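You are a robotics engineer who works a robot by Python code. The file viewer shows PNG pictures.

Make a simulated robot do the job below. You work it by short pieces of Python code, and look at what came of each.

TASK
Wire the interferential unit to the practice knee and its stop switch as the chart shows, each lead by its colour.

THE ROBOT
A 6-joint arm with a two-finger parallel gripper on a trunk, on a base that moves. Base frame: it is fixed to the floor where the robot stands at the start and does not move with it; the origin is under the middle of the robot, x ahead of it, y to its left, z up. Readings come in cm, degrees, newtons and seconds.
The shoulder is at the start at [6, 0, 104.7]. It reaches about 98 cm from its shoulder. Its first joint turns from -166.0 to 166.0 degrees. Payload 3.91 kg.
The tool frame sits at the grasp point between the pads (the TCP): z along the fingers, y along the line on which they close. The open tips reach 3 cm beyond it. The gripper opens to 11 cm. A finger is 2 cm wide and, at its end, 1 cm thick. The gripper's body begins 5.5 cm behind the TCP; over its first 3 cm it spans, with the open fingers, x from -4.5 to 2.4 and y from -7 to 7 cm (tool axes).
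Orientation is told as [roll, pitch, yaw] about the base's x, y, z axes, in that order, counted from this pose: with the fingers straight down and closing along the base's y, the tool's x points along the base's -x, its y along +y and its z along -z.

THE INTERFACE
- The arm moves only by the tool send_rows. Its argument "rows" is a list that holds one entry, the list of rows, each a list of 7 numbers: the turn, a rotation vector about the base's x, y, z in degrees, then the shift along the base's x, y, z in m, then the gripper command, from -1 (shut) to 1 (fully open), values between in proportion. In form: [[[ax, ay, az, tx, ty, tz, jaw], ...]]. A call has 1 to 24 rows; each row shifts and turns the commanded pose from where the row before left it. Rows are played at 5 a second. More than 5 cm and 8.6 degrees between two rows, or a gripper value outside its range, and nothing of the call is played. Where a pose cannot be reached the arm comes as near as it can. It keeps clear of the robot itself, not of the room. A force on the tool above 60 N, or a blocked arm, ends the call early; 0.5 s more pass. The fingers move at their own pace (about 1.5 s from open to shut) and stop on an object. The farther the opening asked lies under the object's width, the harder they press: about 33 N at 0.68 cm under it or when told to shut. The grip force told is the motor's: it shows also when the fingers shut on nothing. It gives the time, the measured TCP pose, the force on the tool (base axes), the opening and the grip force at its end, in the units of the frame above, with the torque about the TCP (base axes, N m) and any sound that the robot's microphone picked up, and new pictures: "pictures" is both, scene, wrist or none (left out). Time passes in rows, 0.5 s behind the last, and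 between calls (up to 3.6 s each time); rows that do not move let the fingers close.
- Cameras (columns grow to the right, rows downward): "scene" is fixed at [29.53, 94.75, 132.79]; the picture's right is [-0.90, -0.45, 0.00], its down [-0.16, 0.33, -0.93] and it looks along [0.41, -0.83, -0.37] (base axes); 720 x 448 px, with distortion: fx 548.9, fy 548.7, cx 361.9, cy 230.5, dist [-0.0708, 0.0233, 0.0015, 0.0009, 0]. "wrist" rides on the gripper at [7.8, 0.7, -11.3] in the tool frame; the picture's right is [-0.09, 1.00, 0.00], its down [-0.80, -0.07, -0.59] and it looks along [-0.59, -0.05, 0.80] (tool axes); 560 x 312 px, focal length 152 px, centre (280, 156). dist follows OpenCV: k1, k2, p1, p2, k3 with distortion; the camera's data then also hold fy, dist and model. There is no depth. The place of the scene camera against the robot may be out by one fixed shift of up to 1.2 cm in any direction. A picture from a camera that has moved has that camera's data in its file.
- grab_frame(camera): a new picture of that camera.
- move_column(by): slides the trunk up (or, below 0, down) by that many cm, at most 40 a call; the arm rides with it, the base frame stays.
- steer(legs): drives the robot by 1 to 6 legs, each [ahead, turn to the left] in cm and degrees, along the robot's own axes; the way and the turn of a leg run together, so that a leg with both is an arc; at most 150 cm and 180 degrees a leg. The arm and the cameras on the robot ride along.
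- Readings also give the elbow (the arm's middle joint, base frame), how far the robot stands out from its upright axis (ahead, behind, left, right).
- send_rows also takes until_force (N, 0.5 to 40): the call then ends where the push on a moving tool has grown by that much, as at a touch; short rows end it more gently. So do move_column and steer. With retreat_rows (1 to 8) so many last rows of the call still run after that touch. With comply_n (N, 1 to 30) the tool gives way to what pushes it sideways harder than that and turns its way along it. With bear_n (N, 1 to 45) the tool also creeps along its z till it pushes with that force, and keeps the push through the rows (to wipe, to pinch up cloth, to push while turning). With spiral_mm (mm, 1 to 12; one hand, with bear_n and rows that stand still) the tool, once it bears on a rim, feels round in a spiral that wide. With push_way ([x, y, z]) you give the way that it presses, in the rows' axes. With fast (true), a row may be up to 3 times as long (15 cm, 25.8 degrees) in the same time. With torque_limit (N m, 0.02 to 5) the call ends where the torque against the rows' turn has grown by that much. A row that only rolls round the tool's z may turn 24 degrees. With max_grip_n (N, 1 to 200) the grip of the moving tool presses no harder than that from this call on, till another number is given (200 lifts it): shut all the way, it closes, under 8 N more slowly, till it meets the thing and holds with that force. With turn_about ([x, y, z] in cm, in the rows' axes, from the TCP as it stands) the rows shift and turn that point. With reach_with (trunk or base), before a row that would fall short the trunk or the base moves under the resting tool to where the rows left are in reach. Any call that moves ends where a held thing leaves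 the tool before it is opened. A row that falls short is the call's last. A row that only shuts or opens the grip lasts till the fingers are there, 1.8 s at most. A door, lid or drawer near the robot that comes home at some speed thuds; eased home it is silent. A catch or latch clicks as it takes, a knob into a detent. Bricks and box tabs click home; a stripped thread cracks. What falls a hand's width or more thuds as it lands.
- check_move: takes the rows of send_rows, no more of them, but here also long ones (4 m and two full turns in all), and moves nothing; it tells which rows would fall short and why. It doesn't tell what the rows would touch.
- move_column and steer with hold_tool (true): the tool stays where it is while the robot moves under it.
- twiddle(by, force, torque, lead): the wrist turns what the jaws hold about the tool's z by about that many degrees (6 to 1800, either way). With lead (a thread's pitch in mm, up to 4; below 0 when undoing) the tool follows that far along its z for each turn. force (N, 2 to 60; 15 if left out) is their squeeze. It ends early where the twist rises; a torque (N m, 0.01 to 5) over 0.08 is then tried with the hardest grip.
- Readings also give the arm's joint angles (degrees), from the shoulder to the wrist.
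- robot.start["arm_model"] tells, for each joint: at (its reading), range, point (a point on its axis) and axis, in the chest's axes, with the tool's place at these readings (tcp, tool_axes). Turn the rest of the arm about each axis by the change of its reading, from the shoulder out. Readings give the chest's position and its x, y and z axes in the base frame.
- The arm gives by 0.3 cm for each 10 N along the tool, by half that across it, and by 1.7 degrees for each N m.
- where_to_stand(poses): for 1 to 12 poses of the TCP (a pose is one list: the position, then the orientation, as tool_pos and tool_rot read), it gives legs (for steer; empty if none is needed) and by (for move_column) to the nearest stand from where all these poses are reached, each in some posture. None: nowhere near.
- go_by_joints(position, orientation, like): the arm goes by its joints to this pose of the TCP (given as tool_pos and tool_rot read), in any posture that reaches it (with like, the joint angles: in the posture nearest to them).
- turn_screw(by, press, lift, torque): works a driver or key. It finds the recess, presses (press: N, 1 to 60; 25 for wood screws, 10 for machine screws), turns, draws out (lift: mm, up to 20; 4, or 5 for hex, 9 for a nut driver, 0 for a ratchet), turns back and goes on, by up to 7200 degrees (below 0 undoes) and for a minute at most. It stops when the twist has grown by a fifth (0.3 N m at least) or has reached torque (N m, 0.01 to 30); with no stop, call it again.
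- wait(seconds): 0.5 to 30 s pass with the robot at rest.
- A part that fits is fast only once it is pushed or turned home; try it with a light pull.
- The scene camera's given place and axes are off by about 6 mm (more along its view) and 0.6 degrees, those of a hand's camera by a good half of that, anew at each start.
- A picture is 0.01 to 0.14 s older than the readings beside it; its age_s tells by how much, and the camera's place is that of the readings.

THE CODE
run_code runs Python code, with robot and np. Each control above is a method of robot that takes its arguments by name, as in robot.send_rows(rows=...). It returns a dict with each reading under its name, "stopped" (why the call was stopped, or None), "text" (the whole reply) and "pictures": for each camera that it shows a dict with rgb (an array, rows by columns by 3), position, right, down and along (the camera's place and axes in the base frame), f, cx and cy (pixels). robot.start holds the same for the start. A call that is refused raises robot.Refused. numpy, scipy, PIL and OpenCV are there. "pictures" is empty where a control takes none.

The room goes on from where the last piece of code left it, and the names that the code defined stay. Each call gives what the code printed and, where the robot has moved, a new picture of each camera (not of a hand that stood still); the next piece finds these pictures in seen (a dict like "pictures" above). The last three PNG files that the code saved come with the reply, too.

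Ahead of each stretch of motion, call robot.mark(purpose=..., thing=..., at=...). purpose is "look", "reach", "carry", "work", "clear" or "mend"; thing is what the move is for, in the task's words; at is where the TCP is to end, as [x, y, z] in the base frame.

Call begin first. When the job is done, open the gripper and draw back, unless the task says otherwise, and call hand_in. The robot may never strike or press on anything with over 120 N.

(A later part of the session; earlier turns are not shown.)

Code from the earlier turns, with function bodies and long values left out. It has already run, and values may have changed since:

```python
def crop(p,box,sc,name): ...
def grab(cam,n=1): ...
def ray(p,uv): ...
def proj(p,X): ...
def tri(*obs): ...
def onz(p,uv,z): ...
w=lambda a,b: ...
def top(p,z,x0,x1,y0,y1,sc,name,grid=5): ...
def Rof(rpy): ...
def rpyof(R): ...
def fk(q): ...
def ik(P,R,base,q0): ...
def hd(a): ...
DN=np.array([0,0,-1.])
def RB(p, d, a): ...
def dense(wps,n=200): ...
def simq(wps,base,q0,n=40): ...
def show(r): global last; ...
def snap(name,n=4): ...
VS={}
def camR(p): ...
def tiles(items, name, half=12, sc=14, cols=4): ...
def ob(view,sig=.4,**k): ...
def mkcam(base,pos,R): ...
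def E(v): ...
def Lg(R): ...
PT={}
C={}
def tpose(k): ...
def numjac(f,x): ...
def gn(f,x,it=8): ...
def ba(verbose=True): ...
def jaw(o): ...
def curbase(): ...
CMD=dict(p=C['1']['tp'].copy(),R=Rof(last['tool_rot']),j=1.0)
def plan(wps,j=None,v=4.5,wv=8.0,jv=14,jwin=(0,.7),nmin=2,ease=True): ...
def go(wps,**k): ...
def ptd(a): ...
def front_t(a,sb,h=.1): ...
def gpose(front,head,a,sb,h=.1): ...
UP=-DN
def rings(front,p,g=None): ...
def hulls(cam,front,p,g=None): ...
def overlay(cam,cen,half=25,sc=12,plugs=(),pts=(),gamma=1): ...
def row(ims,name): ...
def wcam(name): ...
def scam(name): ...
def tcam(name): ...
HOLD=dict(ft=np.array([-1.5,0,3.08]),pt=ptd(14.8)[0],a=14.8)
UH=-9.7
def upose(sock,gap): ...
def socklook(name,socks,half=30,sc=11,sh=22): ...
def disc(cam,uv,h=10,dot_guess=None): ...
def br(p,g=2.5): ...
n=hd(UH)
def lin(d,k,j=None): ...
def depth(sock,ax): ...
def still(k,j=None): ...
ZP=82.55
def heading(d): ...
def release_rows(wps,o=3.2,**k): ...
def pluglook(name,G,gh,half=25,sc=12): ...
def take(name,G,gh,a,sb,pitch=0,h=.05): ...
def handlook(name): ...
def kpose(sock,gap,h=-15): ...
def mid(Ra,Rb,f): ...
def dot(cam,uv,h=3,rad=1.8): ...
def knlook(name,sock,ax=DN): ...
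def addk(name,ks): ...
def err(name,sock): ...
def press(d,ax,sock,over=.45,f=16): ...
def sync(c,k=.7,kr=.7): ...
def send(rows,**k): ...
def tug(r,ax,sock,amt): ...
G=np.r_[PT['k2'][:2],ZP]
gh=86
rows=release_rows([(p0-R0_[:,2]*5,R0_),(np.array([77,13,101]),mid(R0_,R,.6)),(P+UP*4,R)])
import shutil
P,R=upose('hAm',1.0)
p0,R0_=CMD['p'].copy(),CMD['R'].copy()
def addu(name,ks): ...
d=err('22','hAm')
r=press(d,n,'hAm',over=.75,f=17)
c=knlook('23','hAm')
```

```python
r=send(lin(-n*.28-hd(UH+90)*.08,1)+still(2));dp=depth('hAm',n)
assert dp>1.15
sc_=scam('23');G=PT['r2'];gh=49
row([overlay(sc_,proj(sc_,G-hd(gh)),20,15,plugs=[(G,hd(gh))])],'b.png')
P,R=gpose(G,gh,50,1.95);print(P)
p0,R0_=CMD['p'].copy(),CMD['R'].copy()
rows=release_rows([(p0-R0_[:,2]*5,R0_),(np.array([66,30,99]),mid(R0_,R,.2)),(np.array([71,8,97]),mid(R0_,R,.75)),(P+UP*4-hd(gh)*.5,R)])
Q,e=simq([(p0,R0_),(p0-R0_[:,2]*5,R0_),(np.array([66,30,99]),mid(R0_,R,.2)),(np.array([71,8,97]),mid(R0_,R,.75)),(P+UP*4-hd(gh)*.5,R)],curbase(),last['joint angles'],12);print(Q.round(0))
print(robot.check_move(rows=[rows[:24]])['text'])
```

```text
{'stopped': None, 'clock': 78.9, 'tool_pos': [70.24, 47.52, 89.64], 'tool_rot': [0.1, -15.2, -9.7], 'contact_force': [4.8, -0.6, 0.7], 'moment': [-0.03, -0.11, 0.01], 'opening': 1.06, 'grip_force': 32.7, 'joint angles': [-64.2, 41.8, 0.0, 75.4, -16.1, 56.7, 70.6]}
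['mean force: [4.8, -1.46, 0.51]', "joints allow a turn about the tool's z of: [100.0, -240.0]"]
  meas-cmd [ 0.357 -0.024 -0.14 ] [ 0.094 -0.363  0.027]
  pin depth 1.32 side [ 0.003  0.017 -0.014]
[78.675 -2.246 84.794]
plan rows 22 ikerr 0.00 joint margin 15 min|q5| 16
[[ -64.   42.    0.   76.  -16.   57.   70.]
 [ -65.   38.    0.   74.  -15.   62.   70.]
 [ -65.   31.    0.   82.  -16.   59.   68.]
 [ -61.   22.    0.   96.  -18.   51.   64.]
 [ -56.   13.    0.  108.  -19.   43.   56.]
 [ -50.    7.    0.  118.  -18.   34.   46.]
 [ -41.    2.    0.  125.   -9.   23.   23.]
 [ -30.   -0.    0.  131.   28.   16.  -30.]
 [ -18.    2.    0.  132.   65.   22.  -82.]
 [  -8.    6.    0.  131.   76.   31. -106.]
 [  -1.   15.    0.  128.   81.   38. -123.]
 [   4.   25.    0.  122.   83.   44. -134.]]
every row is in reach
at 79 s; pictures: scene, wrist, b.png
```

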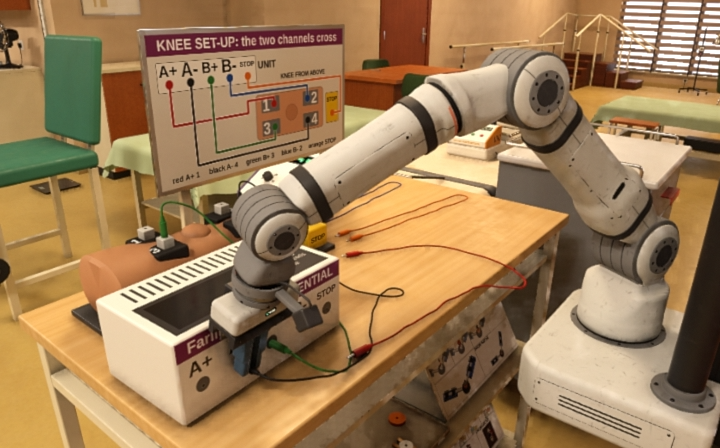

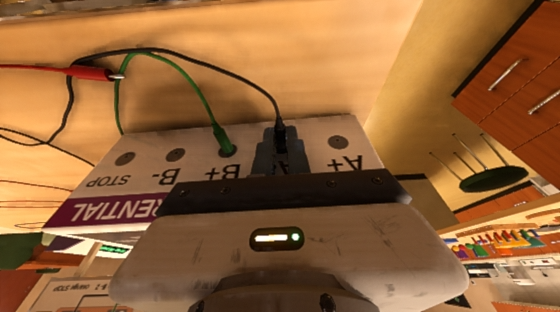

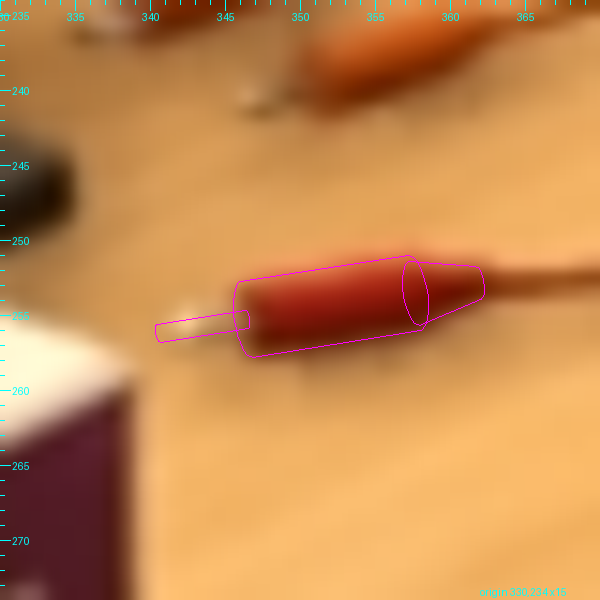

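```python
gh=47.5;P,R=gpose(G,gh,50,1.95)
rows=release_rows([(p0-R0_[:,2]*5,R0_),(np.array([66.5,30,98]),RB(hd(18),DN,15)),(np.array([72,8,96]),RB(hd(45),DN,35)),(P+UP*4-hd(gh)*.5,R)])
robot.mark(purpose='reach',thing='red lead plug for knee 1',at=P.tolist())
send(rows)
c=pluglook('24',G,gh)
```

```text
plan rows 20 ikerr 0.00 joint margin 20 min|q5| 28
{'stopped': None, 'clock': 84.5, 'tool_pos': [78.6, -2.47, 88.54], 'tool_rot': [-0.1, -50.0, 47.4], 'contact_force': [0.0, 0.4, 0.0], 'moment': [0.01, 0.0, 0.03], 'opening': 3.15, 'grip_force': 0.1, 'joint angles': [3.9, 24.1, 0.0, 122.6, 85.0, 43.1, -134.4]}
["joints allow a turn about the tool's z of: [300.0, -30.0]"]
  meas-cmd [ 0.333  0.082 -0.254] [-0.043 -0.047 -0.177]
pose-cmd [ 0.254  0.073 -0.216] [-0.04   0.011 -0.136] front px [279.993 102.884] [346.448 255.291]
at 84 s; pictures: scene, wrist, a.png
```

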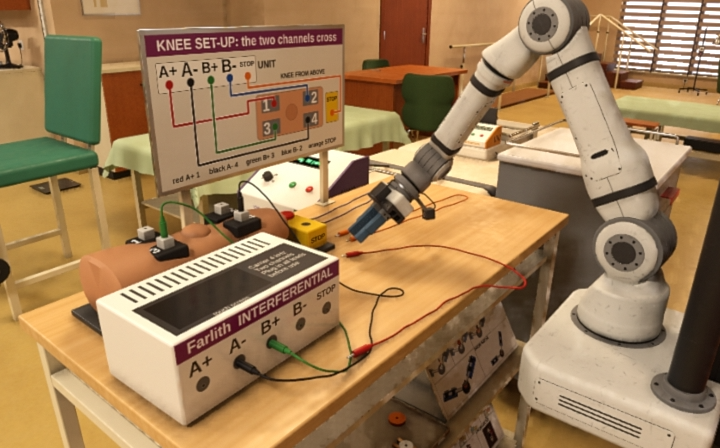

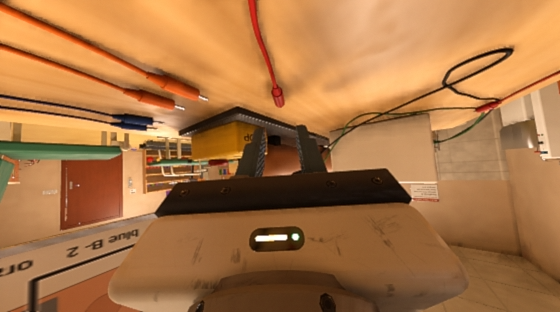

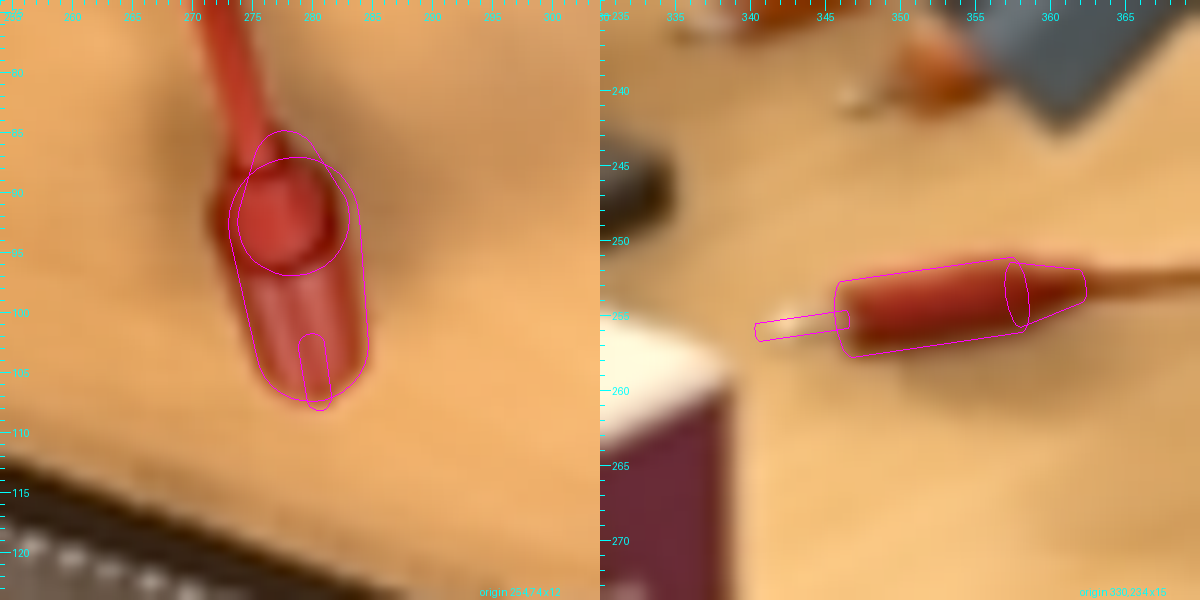

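```python
sync(c,.9,.9);gh=51;G=G-hd(gh)*.08
c=take('25',G,gh,50,1.95)
for zc in (104,108,110):
  for h in (-12,-18):
    for gap in (-2.5,5):
      P,R=kpose('s1',gap,h);print(zc,h,gap,*ik(P,R,(20.08,-1.22,-11.6,zc),[-40,60,0,50,-40,50,-100]))
```

```text
plan rows 5 ikerr 0.00 joint margin 25 min|q5| 43
{'stopped': None, 'clock': 86.5, 'tool_pos': [78.75, -2.41, 84.83], 'tool_rot': [-0.1, -50.0, 50.8], 'contact_force': [-0.2, 0.5, 0.2], 'moment': [0.01, -0.02, 0.0], 'opening': 1.05, 'grip_force': 33.1, 'joint angles': [4.2, 29.7, 0.0, 121.4, 86.5, 44.7, -141.0]}
['mean force: [-0.16, 0.1, -0.08]', "joints allow a turn about the tool's z of: [310.0, -30.0]"]
  meas-cmd [ 0.029 -0.021  0.086] [-0.041 -0.05  -0.277]
{'ft': array([-0.636, -0.   ,  4.172]), 'pt': array([-0.643,  0.   ,  0.766]), 'a': 50}
104 -12 -2.5 [ -42.907   62.396    0.      41.699  -35.018   50.196 -120.004] 7.689080889240676e-11
104 -12 5 [ -42.908   61.068    0.      32.764  -31.018   58.814 -126.866] 8.589714818961342e-13
104 -18 -2.5 [ -43.754   66.085    0.      34.251  -35.975   57.142 -115.948] 1.3849398803638888e-08
104 -18 5 [ -43.754   67.461    0.      19.868  -32.171   67.937 -124.148] 1.9030492882106123e-11
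108 -12 -2.5 [ -42.907   64.357    0.      43.997  -37.243   46.755 -116.65 ] 1.697667390946534e-11
108 -12 5 [ -42.908   61.299    0.      38.471  -33.123   53.78  -123.078] 4.372234720009751e-09
108 -18 -2.5 [ -43.754   67.705    0.      37.159  -37.858   53.521 -112.641] 9.16131881435899e-10
108 -18 5 [ -43.754   65.583    0.      29.87   -34.295   61.137 -119.221] 4.356591288304898e-13
110 -12 -2.5 [ -42.907   65.572    0.      44.678  -38.366   45.256 -115.034] 2.9505176849568983e-11
110 -12 5 [ -42.907   61.845    0.      40.473  -34.199   51.658 -121.303] 3.2718130436214027e-10
110 -18 -2.5 [ -43.754   68.82     0.      37.998  -38.779   51.987 -111.119] 9.65176717572023e-10
110 -18 5 [ -43.754   65.738    0.      32.637  -35.26    58.736 -117.294] 3.288384629691819e-14
at 87 s; pictures: scene, wrist, a.png
```

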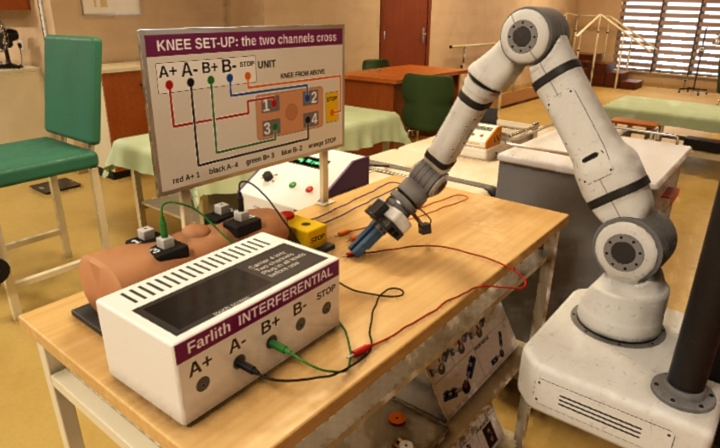

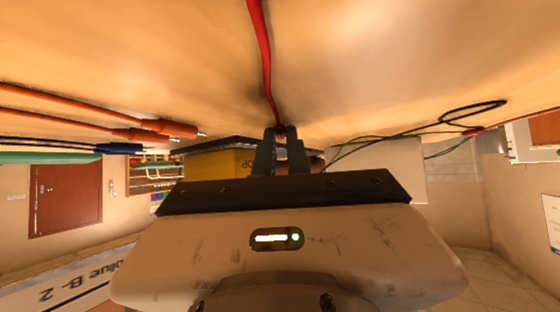

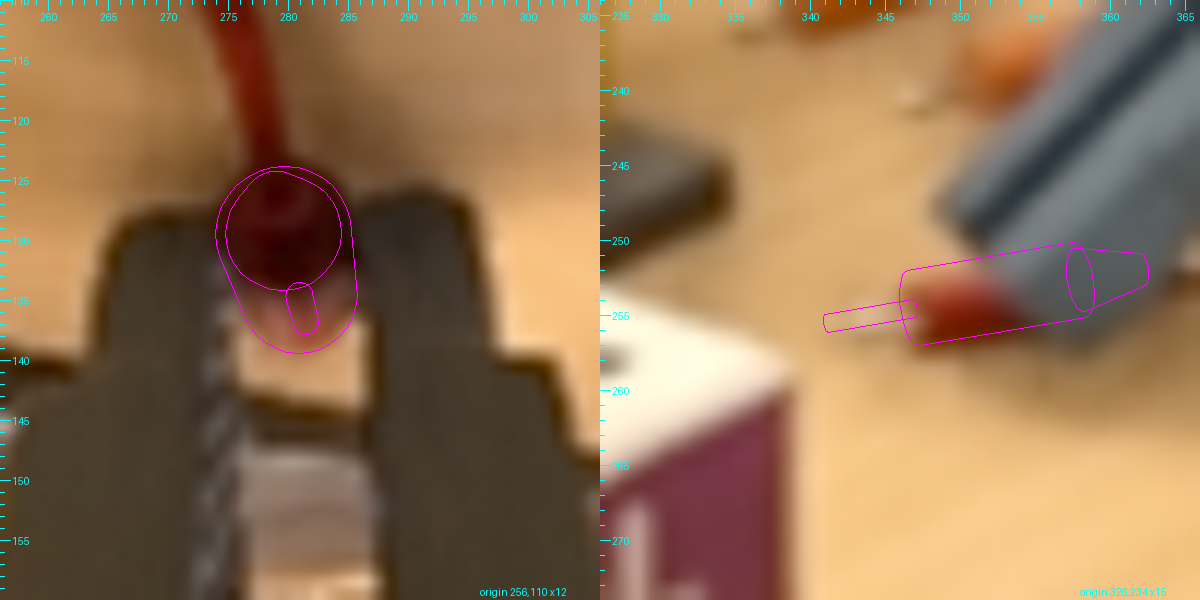

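```python
HOLD['ft']=HOLD['ft']+ptd(50)[1]*.04
robot.mark(purpose='carry',thing='red lead plug to knee socket 1',at=kpose('s1',-1.35,-14)[0].tolist())
r=robot.move_column(by=11);show(r);CMD['p']=CMD['p']+UP*11
P,R=kpose('s1',.9,-14);print(P)
p0,R0_=CMD['p'].copy(),CMD['R'].copy()
go([(np.array([80,17,109]),mid(R0_,R,.7)),(np.array([93,31,111]),R),(P+[-.8,-.5,4.5],R),(P,R)])
c=knlook('26','s1')
tiles([(c,proj(c,PT[k]),k,[proj(c,PT[k])]) for k in ['s1','s2','sw']],'b.png',half=14,sc=14,cols=5)
```

```text
{'stopped': None, 'clock': 88.5, 'tool_pos': [78.74, -2.31, 95.63], 'tool_rot': [-0.1, -50.0, 50.8], 'contact_force': [-0.2, -0.2, -0.2], 'moment': [0.02, -0.02, 0.03], 'opening': 1.05, 'grip_force': 32.7, 'joint angles': [4.1, 29.8, 0.0, 121.4, 86.6, 44.7, -141.1]}
[102.038  33.372 101.563]
plan rows 23 ikerr 0.00 joint margin 26 min|q5| 29
{'stopped': None, 'clock': 93.7, 'tool_pos': [101.98, 33.29, 101.88], 'tool_rot': [-0.2, 40.1, 166.0], 'contact_force': [0.4, 1.0, 0.2], 'moment': [0.0, 0.04, 0.02], 'opening': 1.05, 'grip_force': 32.8, 'joint angles': [-43.2, 62.1, 0.0, 40.9, -35.4, 52.2, -118.5]}
["joints allow a turn about the tool's z of: [290.0, -50.0]"]
  meas-cmd [-0.058 -0.082  0.317] [ 0.124 -0.134  0.129]
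hole-tip [ 0.093  0.145 -1.143] dir [ 0.002  0.002 -1.   ] scene tip px [145.704 222.5  ] front [144.719 215.363]
at 94 s; pictures: scene, wrist, a.png, b.png
```

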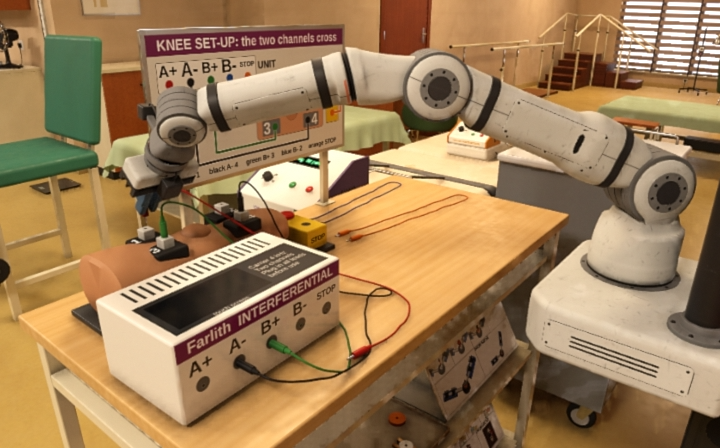

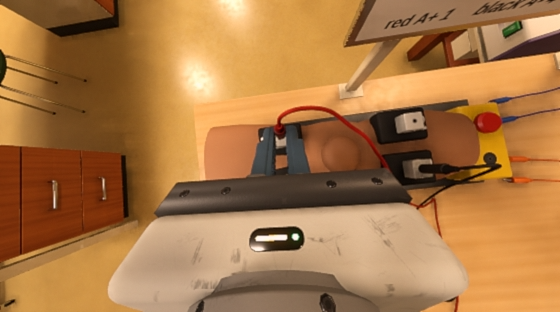

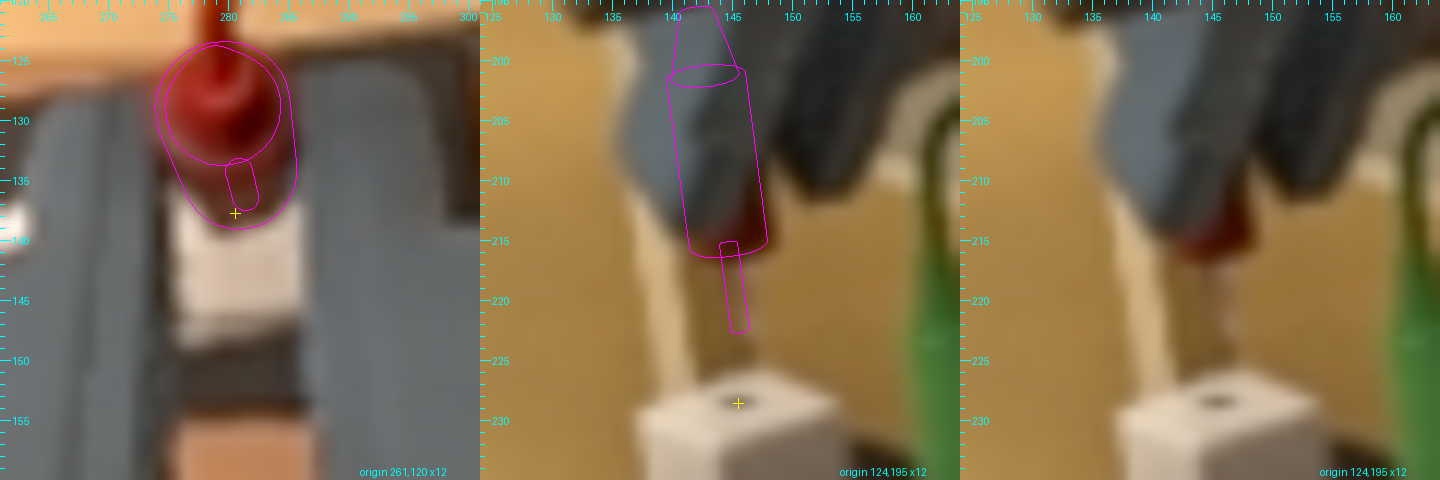

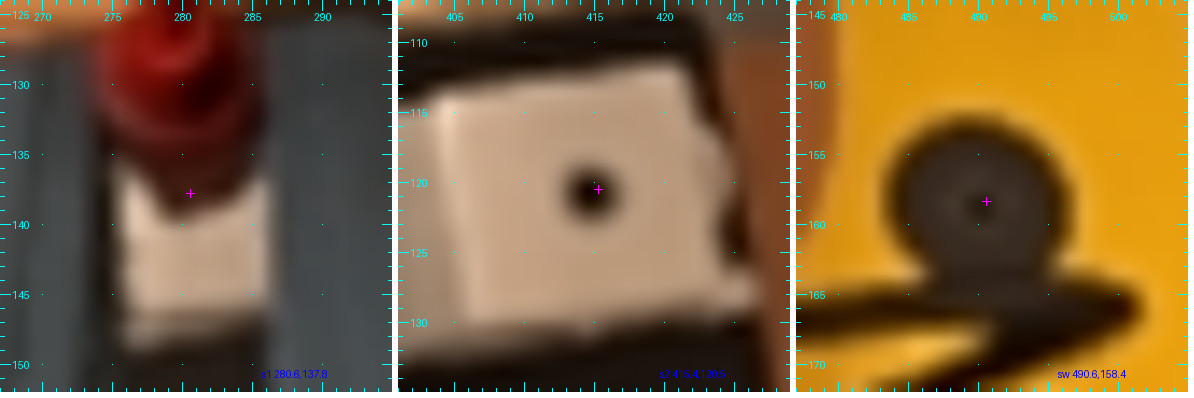

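```python
addk('26',['s2']);ob('26',.35,sw=(490.1,158.7));ob('26',.5,s1=(279.7,138.2))
ba(['s1','s2'])
d=err('26','s1');c=C['26'];X=c['tp']+c['tR']@HOLD['ft'];print(proj(C['S'],X),proj(C['S'],X+DN*1.35),'seen',(145.4,215.8),(146.4,223))
```

```text
chi2 62.9 dof 201 S [ 0.227  0.704 -0.672  0.038  0.836  0.462] 
M [-0.054 -0.07   0.064 -0.149 -0.089  0.195] sdM [0.052 0.033 0.074 0.072 0.114 0.076] F [-0.053  0.088  0.013]
 view 12 [ 0.026  0.015 -0.059  0.061 -0.094 -0.004]
 view 18 [-0.033 -0.052 -0.052  0.023 -0.032  0.001]
 view 22 [-0.003 -0.001  0.002 -0.076  0.018 -0.102]
 view 26 [-0.04  -0.13  -0.078 -0.024 -0.02   0.022]
  s1 [104.202  32.855  95.709] [0.07 0.04 0.08]
  s2 [100.908  16.179  95.708] [0.07 0.07 0.09]
hole-tip [ 0.08   0.222 -1.143] pose-cmd [-0.098 -0.212  0.24 ]
[144.971 215.24 ] [145.978 222.372] seen (145.4, 215.8) (146.4, 223)
at 94 s; pictures: none, as the robot has not moved
```

```python
HOLD['ft']=HOLD['ft']-ptd(50)[1]*.04+ptd(50)[0]*.08
d=err('26','s1');sync(C['26'],1)
robot.mark(purpose='work',thing='red lead plug into knee socket 1',at=kpose('s1',-1.35,-14)[0].tolist())
r=press(d,DN,'s1',over=1.8,f=16)
tug(r,DN,'s1',.45)
c=knlook('27','s1')
crop(VS['27'],(270,250,430,400),8,'b.png')
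```

```text
hole-tip [ 0.118  0.212 -1.063] pose-cmd [-0.098 -0.212  0.24 ]
{'stopped': "stopped in row 17: the force on the tool changed by as much as was asked; the commanded pose now lies on the row's line, as far along as the tool got", 'clock': 97.7, 'tool_pos': [102.05, 33.47, 99.45], 'tool_rot': [0.2, 40.3, 165.8], 'contact_force': [-3.7, -2.3, 5.3], 'moment': [-0.13, 0.05, -0.09], 'opening': 1.05, 'grip_force': 32.9, 'joint angles': [-43.5, 64.3, 0.0, 40.3, -36.7, 51.5, -116.6]}
["joints allow a turn about the tool's z of: [290.0, -50.0]", 'heard: snap', "stopped in row 17: the force on the tool changed by as much as was asked; the commanded pose now lies on the row's line, as far along as the tool got"]
  meas-cmd [0. 0. 0.] [-0.291 -0.146 -0.434]
  pin depth 1.28 side [-0.004  0.052  0.   ]
{'stopped': None, 'clock': 98.5, 'tool_pos': [102.08, 33.48, 99.47], 'tool_rot': [0.4, 40.0, 166.2], 'contact_force': [-1.6, -2.7, -3.7], 'moment': [-0.11, 0.09, -0.06], 'opening': 1.05, 'grip_force': 33.4, 'joint angles': [-43.5, 64.3, 0.0, 40.1, -36.4, 51.8, -117.0]}
['mean force: [-1.92, -2.23, -3.71]', "joints allow a turn about the tool's z of: [290.0, -50.0]"]
  meas-cmd [ 0.03  0.01 -0.43] [-0.367  0.181 -0.163]
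  pin depth 1.27 side [0.    0.065 0.   ]
hole-tip [-0.023 -0.038  1.362] dir [-0.001 -0.005 -1.   ] scene tip px [146.289 235.798] front [145.246 228.801]
at 99 s; pictures: scene, wrist, a.png, b.png
```

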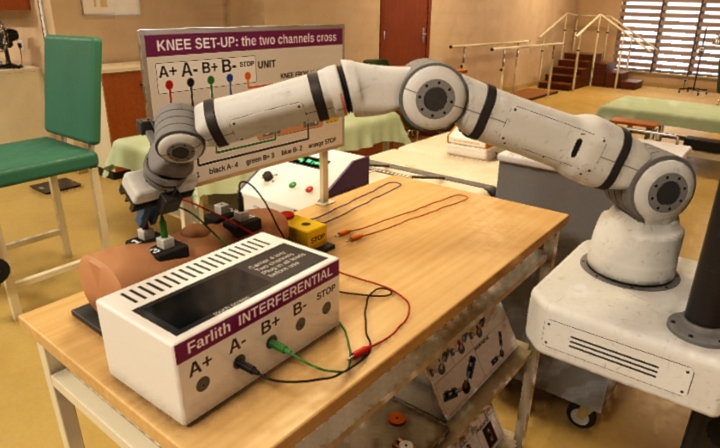

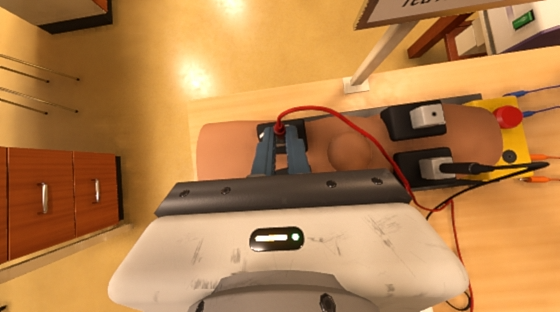

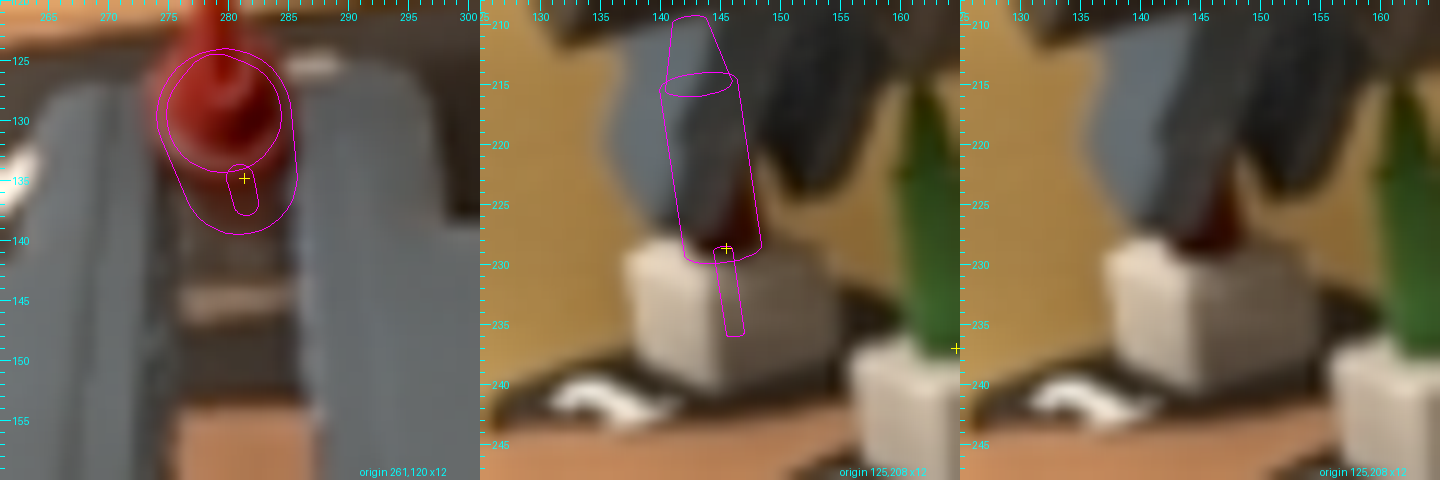

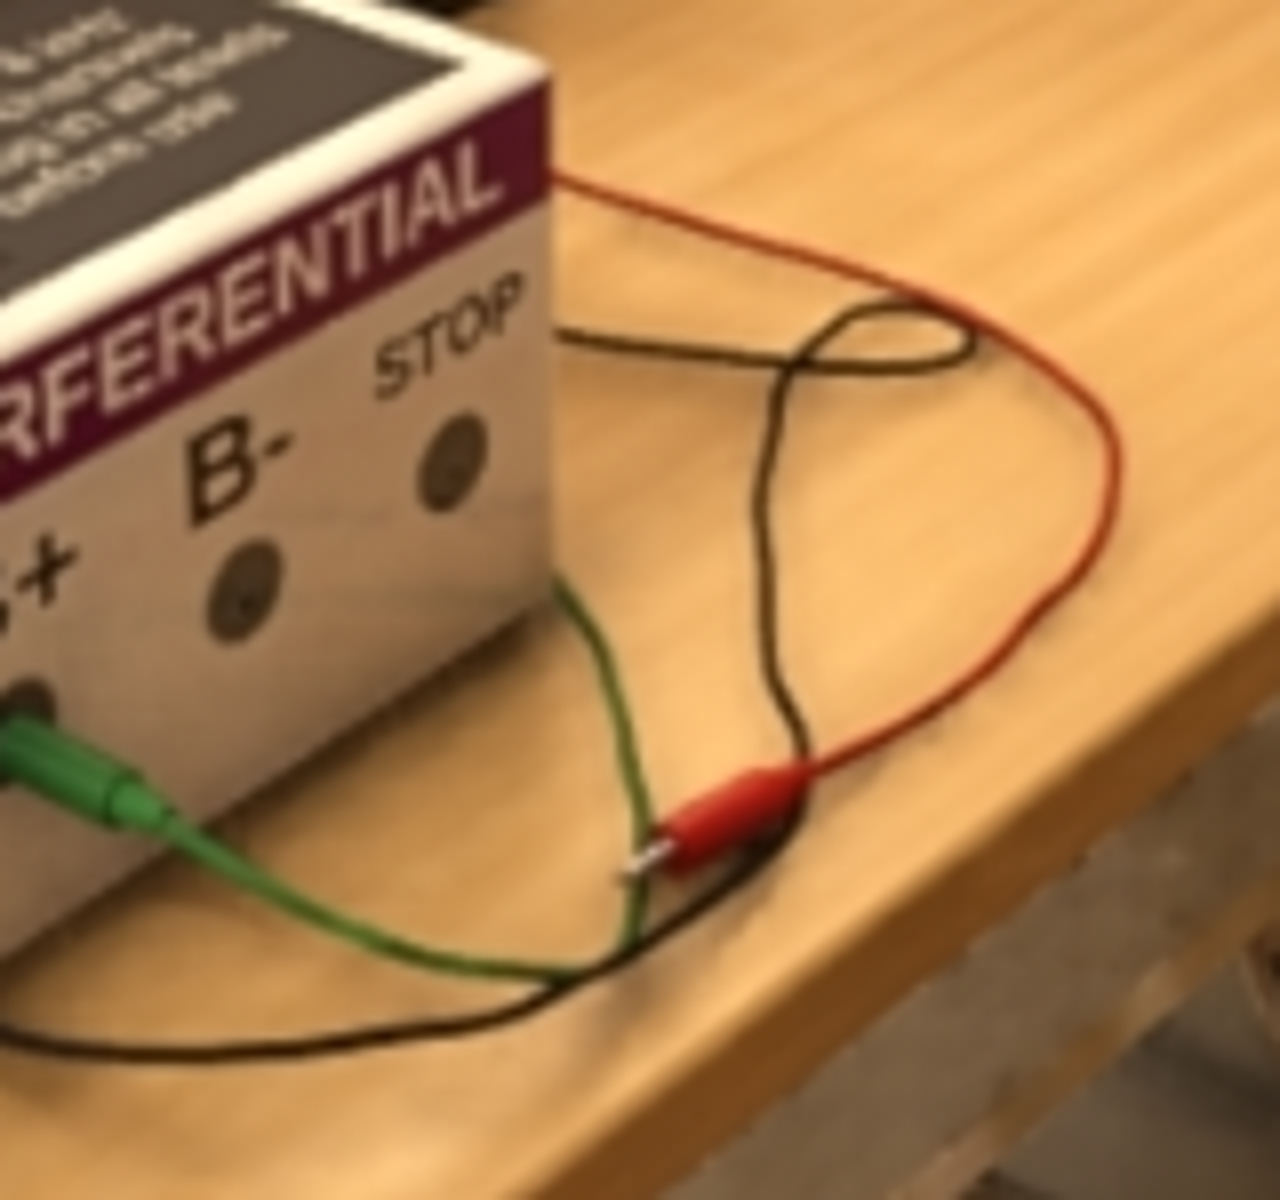

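```python
X=[tri((wcam('23'),a),(scam('27'),b)) for a,b in [((111.1,75.2),(354,356.4)),((72.8,71.3),(366.2,349.1))]];print(X)
G=X[0][0];gh=heading(X[0][0]-X[1][0]);print(gh)
gh=float(np.clip(gh,62,80))
P,R=gpose(np.r_[G[:2],ZP],gh,15,2.55);print(P)
p0,R0_=CMD['p'].copy(),CMD['R'].copy();h=hd(-14)
rows=release_rows([(p0-h*3+UP*5,R0_),(p0-h*11+UP*11,R0_),(np.array([68,31,105]),mid(R0_,R,.8)),(P+UP*4.5,R)])
robot.mark(purpose='reach',thing='red lead plug for unit A+',at=P.tolist())
send(rows)
c=pluglook('28',G,gh,30,10)
crop(VS['28'],(110,170,350,290),5.5,'b.png')
```

```text
[(array([62.58, 32.04, 82.17]), [0.1, 0.1]), (array([61.22, 30.48, 83.21]), [0.26, 0.26])]
48.91824886406737
[61.472 29.956 85.257]
plan rows 22 ikerr 0.00 joint margin 24 min|q5| 16
{'stopped': None, 'clock': 104.5, 'tool_pos': [61.63, 30.01, 89.66], 'tool_rot': [0.1, -15.0, 62.0], 'contact_force': [0.0, -0.5, -0.3], 'moment': [0.03, -0.01, -0.01], 'opening': 3.23, 'grip_force': 0.1, 'joint angles': [-51.7, 28.4, 0.0, 123.2, 21.4, 15.5, -41.9]}
["joints allow a turn about the tool's z of: [210.0, -130.0]"]
  meas-cmd [ 0.158  0.054 -0.097] [0.045 0.085 0.026]
pose-cmd [ 0.149  0.021 -0.147] [0.03  0.088 0.04 ] front px [281.308 118.943] [354.347 355.828]
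at 104 s; pictures: scene, wrist, a.png, b.png
```

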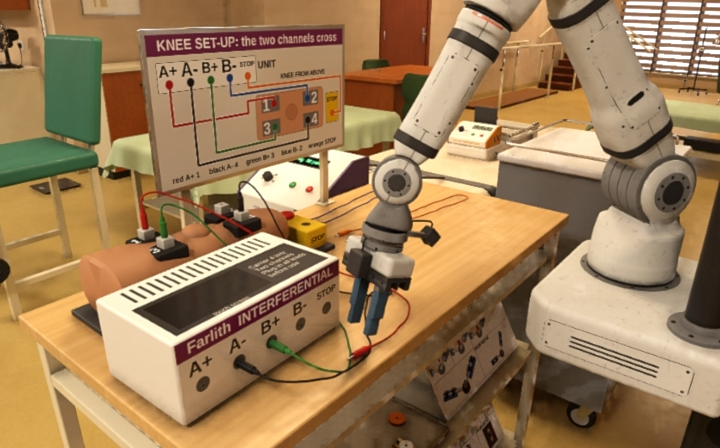

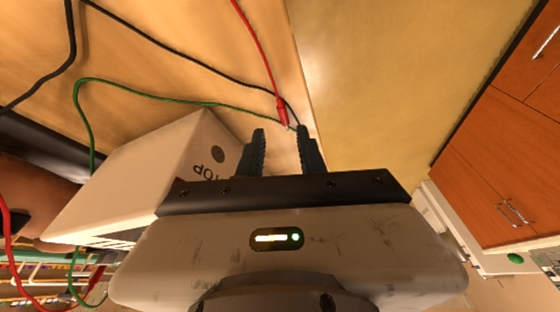

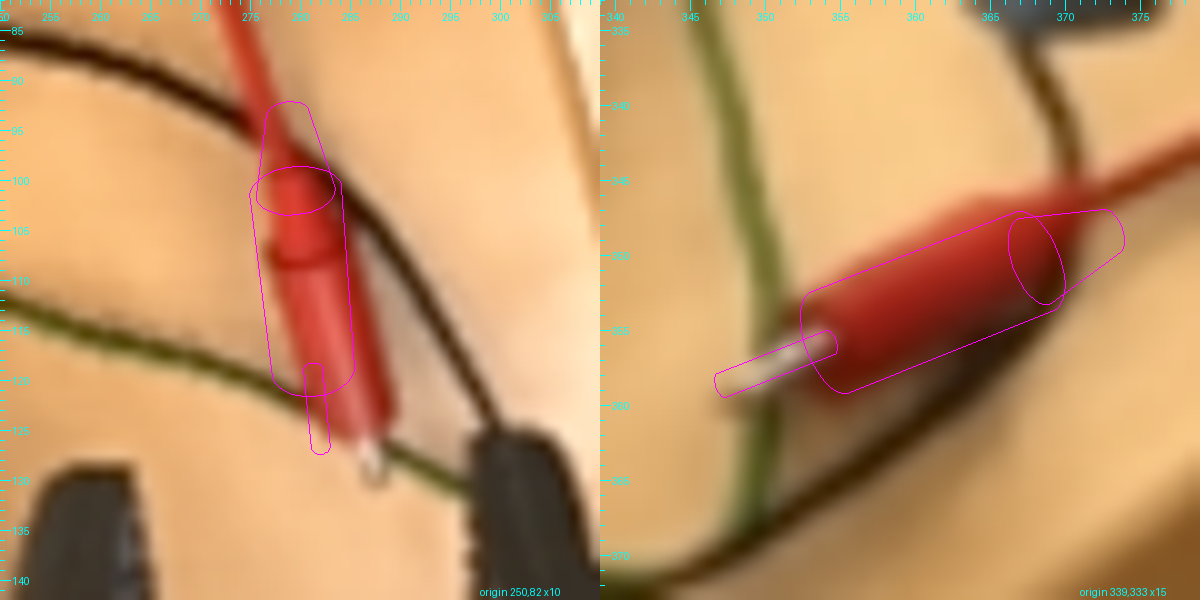

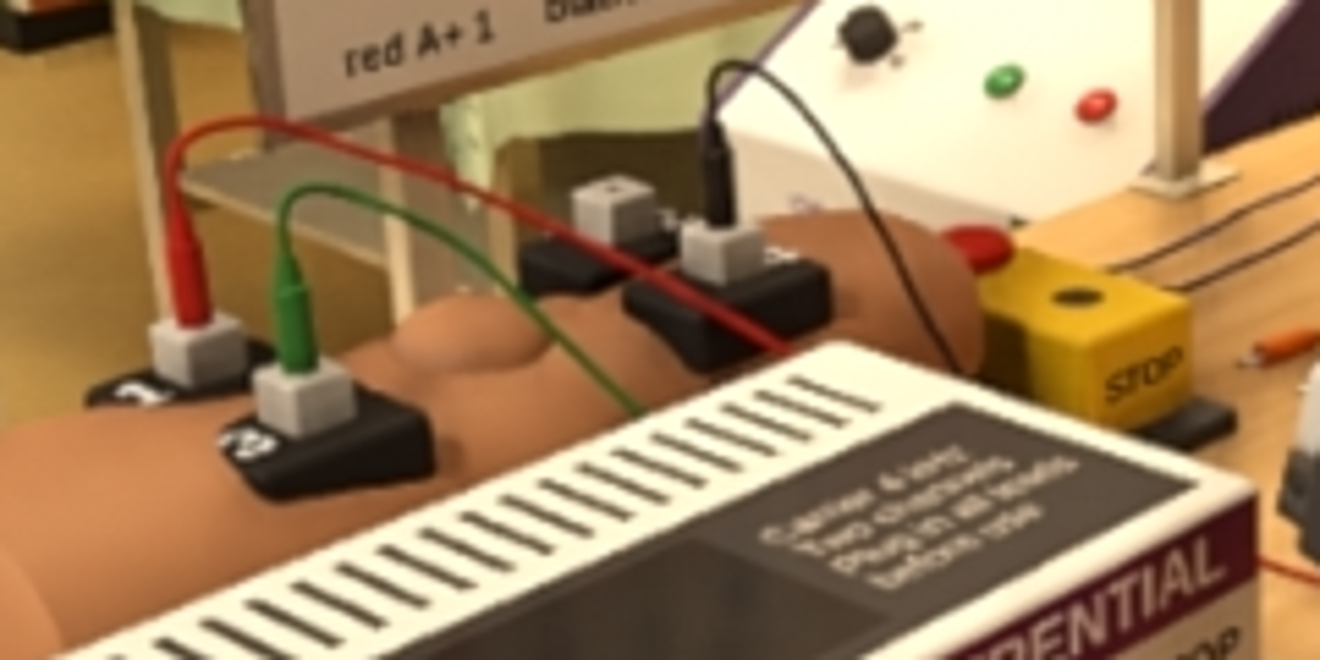

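```python
sc_=scam('28')
X=[tri((c,a),(sc_,b)) for a,b in [((285.5,123.2),(353.7,356.4)),((280.7,106.6),(365.9,349.2)),((287.6,130),(347.7,359.7))]];print(X)
d=X[0][0]-X[1][0];print(heading(d),d,np.linalg.norm(d))
G=X[0][0];gh=heading(d)
def curve3(wpts,spts):
    s_=np.array(spts,float);t=np.linspace(0,len(s_)-1,120);ss=np.stack([np.interp(t,np.arange(len(s_)),s_[:,i]) for i in (0,1)],1)
    for a in wpts:
        best=min((tri((c,a),(sc_,b)) for b in ss),key=lambda x:x[1][0]);e=best[0]-G
        print(a,best,'along %.2f left %.2f'%(e@hd(gh),e@hd(gh+90)))
curve3([(260,88),(272,93.5),(285.5,102.5),(291,110),(295,116.5),(299,124)],[(366,332),(367,336),(370.5,343),(370.3,350),(367.5,355),(360,361.5),(350,368),(343,372)])
curve3([(260,115.5),(275,120),(292,128)],[(345,330),(346.5,335),(349.5,348),(350.3,360),(349,367)])
```

```text
[(array([62.35, 32.69, 82.54]), [0.0, 0.0]), (array([61.5 , 30.18, 82.61]), [0.01, 0.01]), (array([62.74, 33.88, 82.54]), [0.01, 0.01])]
71.29156504641108 [ 0.85  2.51 -0.07] 2.650943228362311
(260, 88) (array([62.29, 27.22, 82.1 ]), [0.0, 0.0]) along -5.20 left -1.70
(272, 93.5) (array([61.55, 28.47, 82.13]), [0.0, 0.0]) along -4.25 left -0.60
(285.5, 102.5) (array([60.77, 30.05, 82.61]), [0.03, 0.03]) along -3.01 left 0.65
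(291, 110) (array([60.47, 30.74, 83.44]), [0.0, 0.0]) along -2.45 left 1.16
(295, 116.5) (array([60.78, 32.45, 82.54]), [0.0, 0.0]) along -0.73 left 1.41
(299, 124) (array([60.12, 31.66, 85.23]), [0.01, 0.01]) along -1.69 left 1.78
(260, 115.5) (array([64.57, 30.05, 82.15]), [0.01, 0.01]) along -1.79 left -2.95
(275, 120) (array([63.45, 31.84, 81.98]), [0.0, 0.0]) along -0.45 left -1.31
(292, 128) (array([62.23, 34.31, 82.04]), [0.0, 0.0]) along 1.50 left 0.63
at 104 s; pictures: none, as the robot has not moved
```

```python
sync(c,.9,.9)
c=take('29',G,gh,10,2.5,pitch=1.3,h=.27)
```

```text
plan rows 5 ikerr 0.00 joint margin 24 min|q5| 16
{'stopped': None, 'clock': 106.6, 'tool_pos': [61.55, 30.88, 85.4], 'tool_rot': [0.2, -10.3, 71.3], 'contact_force': [0.9, 0.5, 1.8], 'moment': [-0.01, -0.01, -0.05], 'opening': 1.03, 'grip_force': 33.2, 'joint angles': [-52.5, 35.1, 0.0, 119.1, 17.8, 17.7, -46.8]}
['mean force: [-0.04, 0.0, 0.21]', "joints allow a turn about the tool's z of: [220.0, -120.0]"]
  meas-cmd [-0.147  0.119  0.002] [0.347 0.09  0.044]
{'ft': array([-1.509,  0.   ,  3.168]), 'pt': array([-0.981,  0.   ,  0.196]), 'a': 11.3}
at 107 s; pictures: scene, wrist, a.png
```

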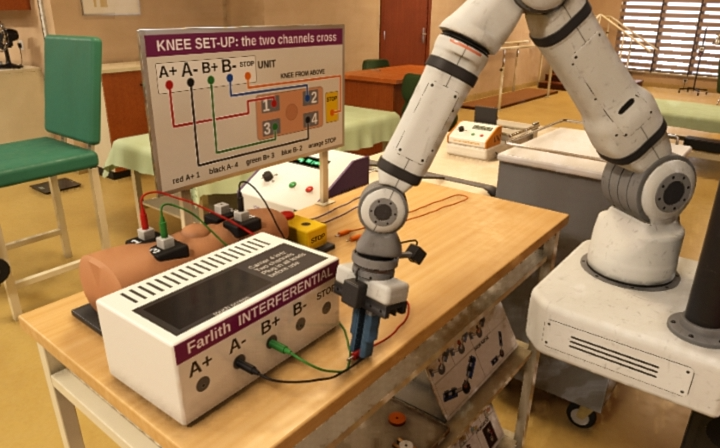

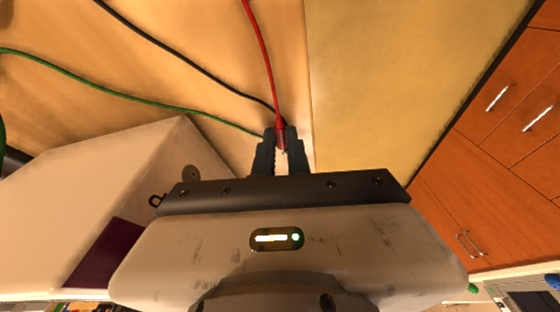

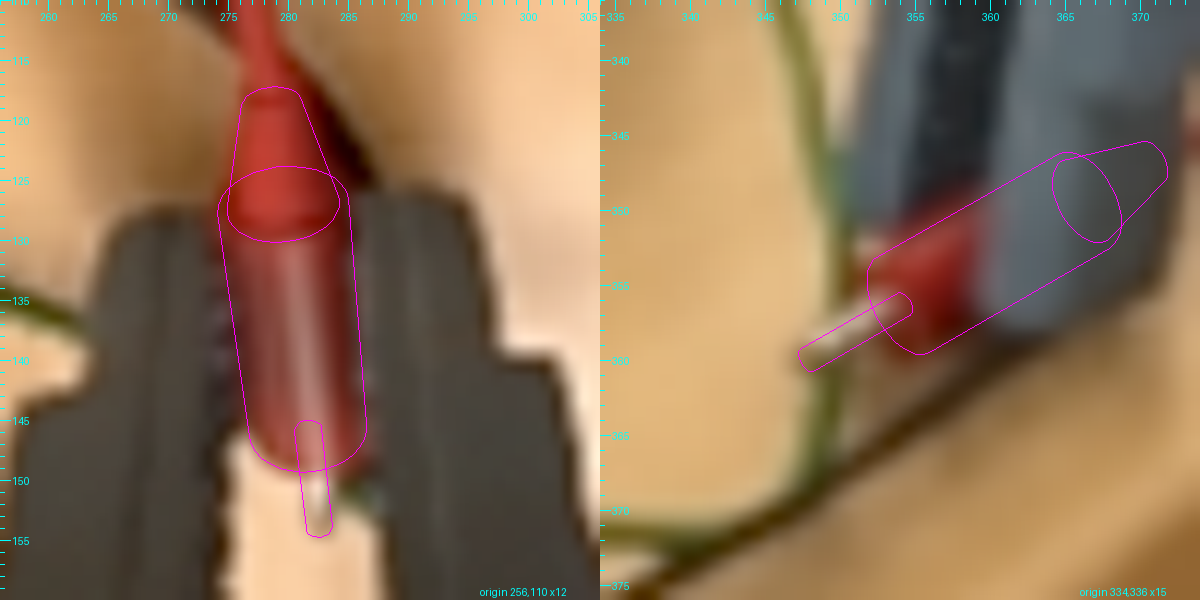

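```python
robot.mark(purpose='carry',thing='red lead plug over the unit to A+',at=upose('hAp',-1.35)[0].tolist())
p0,R0_=CMD['p'].copy(),CMD['R'].copy()
go([(np.array([63,31,98]),R0_),(np.array([80,38,109]),R0_)])
c=handlook('30')
```

```text
plan rows 10 ikerr 0.00 joint margin 28 min|q5| 18
{'stopped': None, 'clock': 109.1, 'tool_pos': [80.12, 38.01, 109.17], 'tool_rot': [0.2, -10.3, 71.3], 'contact_force': [0.3, -0.5, -0.1], 'moment': [-0.01, 0.0, 0.0], 'opening': 1.03, 'grip_force': 33.0, 'joint angles': [-46.6, 38.6, 0.0, 66.9, 6.8, 66.4, -38.4]}
["joints allow a turn about the tool's z of: [210.0, -130.0]"]
  meas-cmd [0.12 0.01 0.17] [0.347 0.09  0.044]
at 109 s; pictures: scene, wrist, a.png
```

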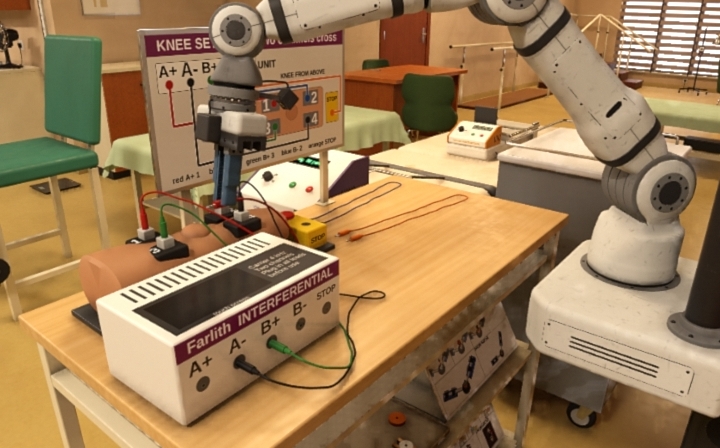

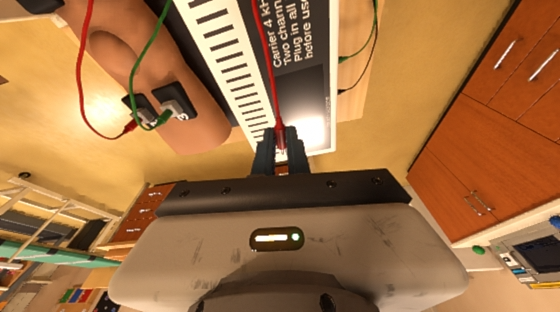

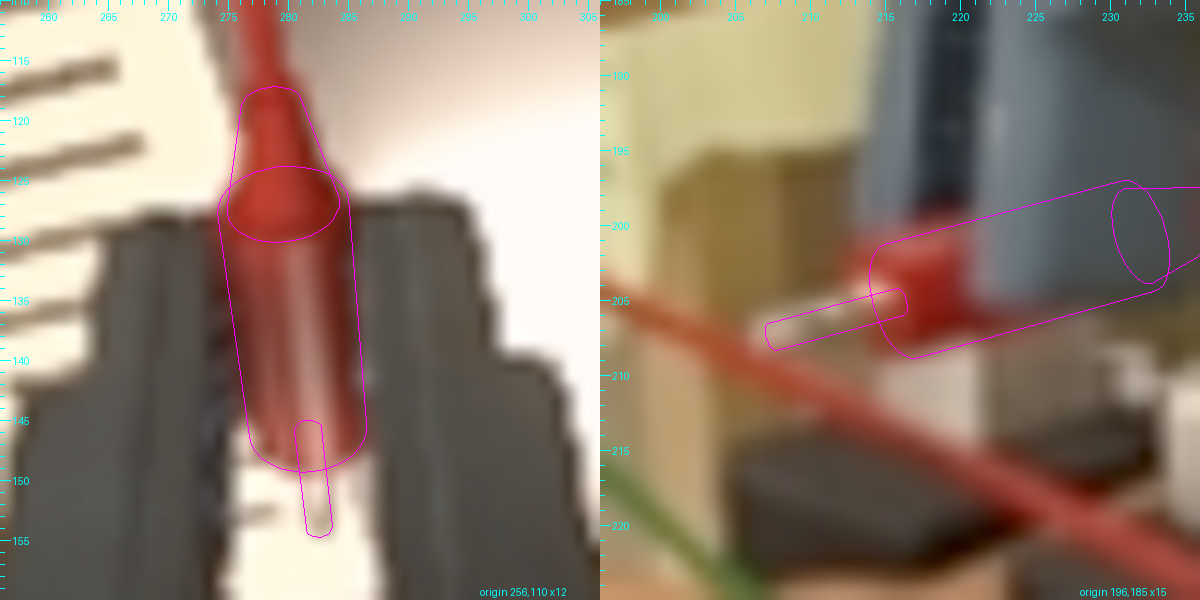

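```python
sync(c,.6,.6)
P,R=upose('hAp',1.0);print(P)
go([(np.array([78,51.5,103]),RB(hd(65),DN,11)),(np.array([69,55.5,100]),RB(hd(25),DN,11)),(P-n*1.2+[0,0.2,2.5],R),(P,R)])
c=knlook('31','hAp')
crop(VS['31'],(100,170,420,430),4,'b.png')
```

```text
[69.109 53.994 89.77 ]
plan rows 16 ikerr 0.00 joint margin 47 min|q5| 55
{'stopped': None, 'clock': 112.8, 'tool_pos': [69.01, 54.16, 89.64], 'tool_rot': [0.0, -11.3, -9.4], 'contact_force': [-0.9, 0.2, -1.1], 'moment': [-0.03, 0.01, 0.01], 'opening': 1.03, 'grip_force': 33.9, 'joint angles': [-67.3, 56.8, 0.0, 63.8, -12.4, 55.2, 71.9]}
["joints allow a turn about the tool's z of: [100.0, -240.0]"]
  meas-cmd [-0.099  0.166 -0.13 ] [-0.  -0.   0.3]
hole-tip [ 1.126 -0.292  0.176] dir [ 0.986 -0.164 -0.002] scene tip px [208.919 390.773] front [215.833 394.98 ]
at 113 s; pictures: scene, wrist, a.png, b.png
```

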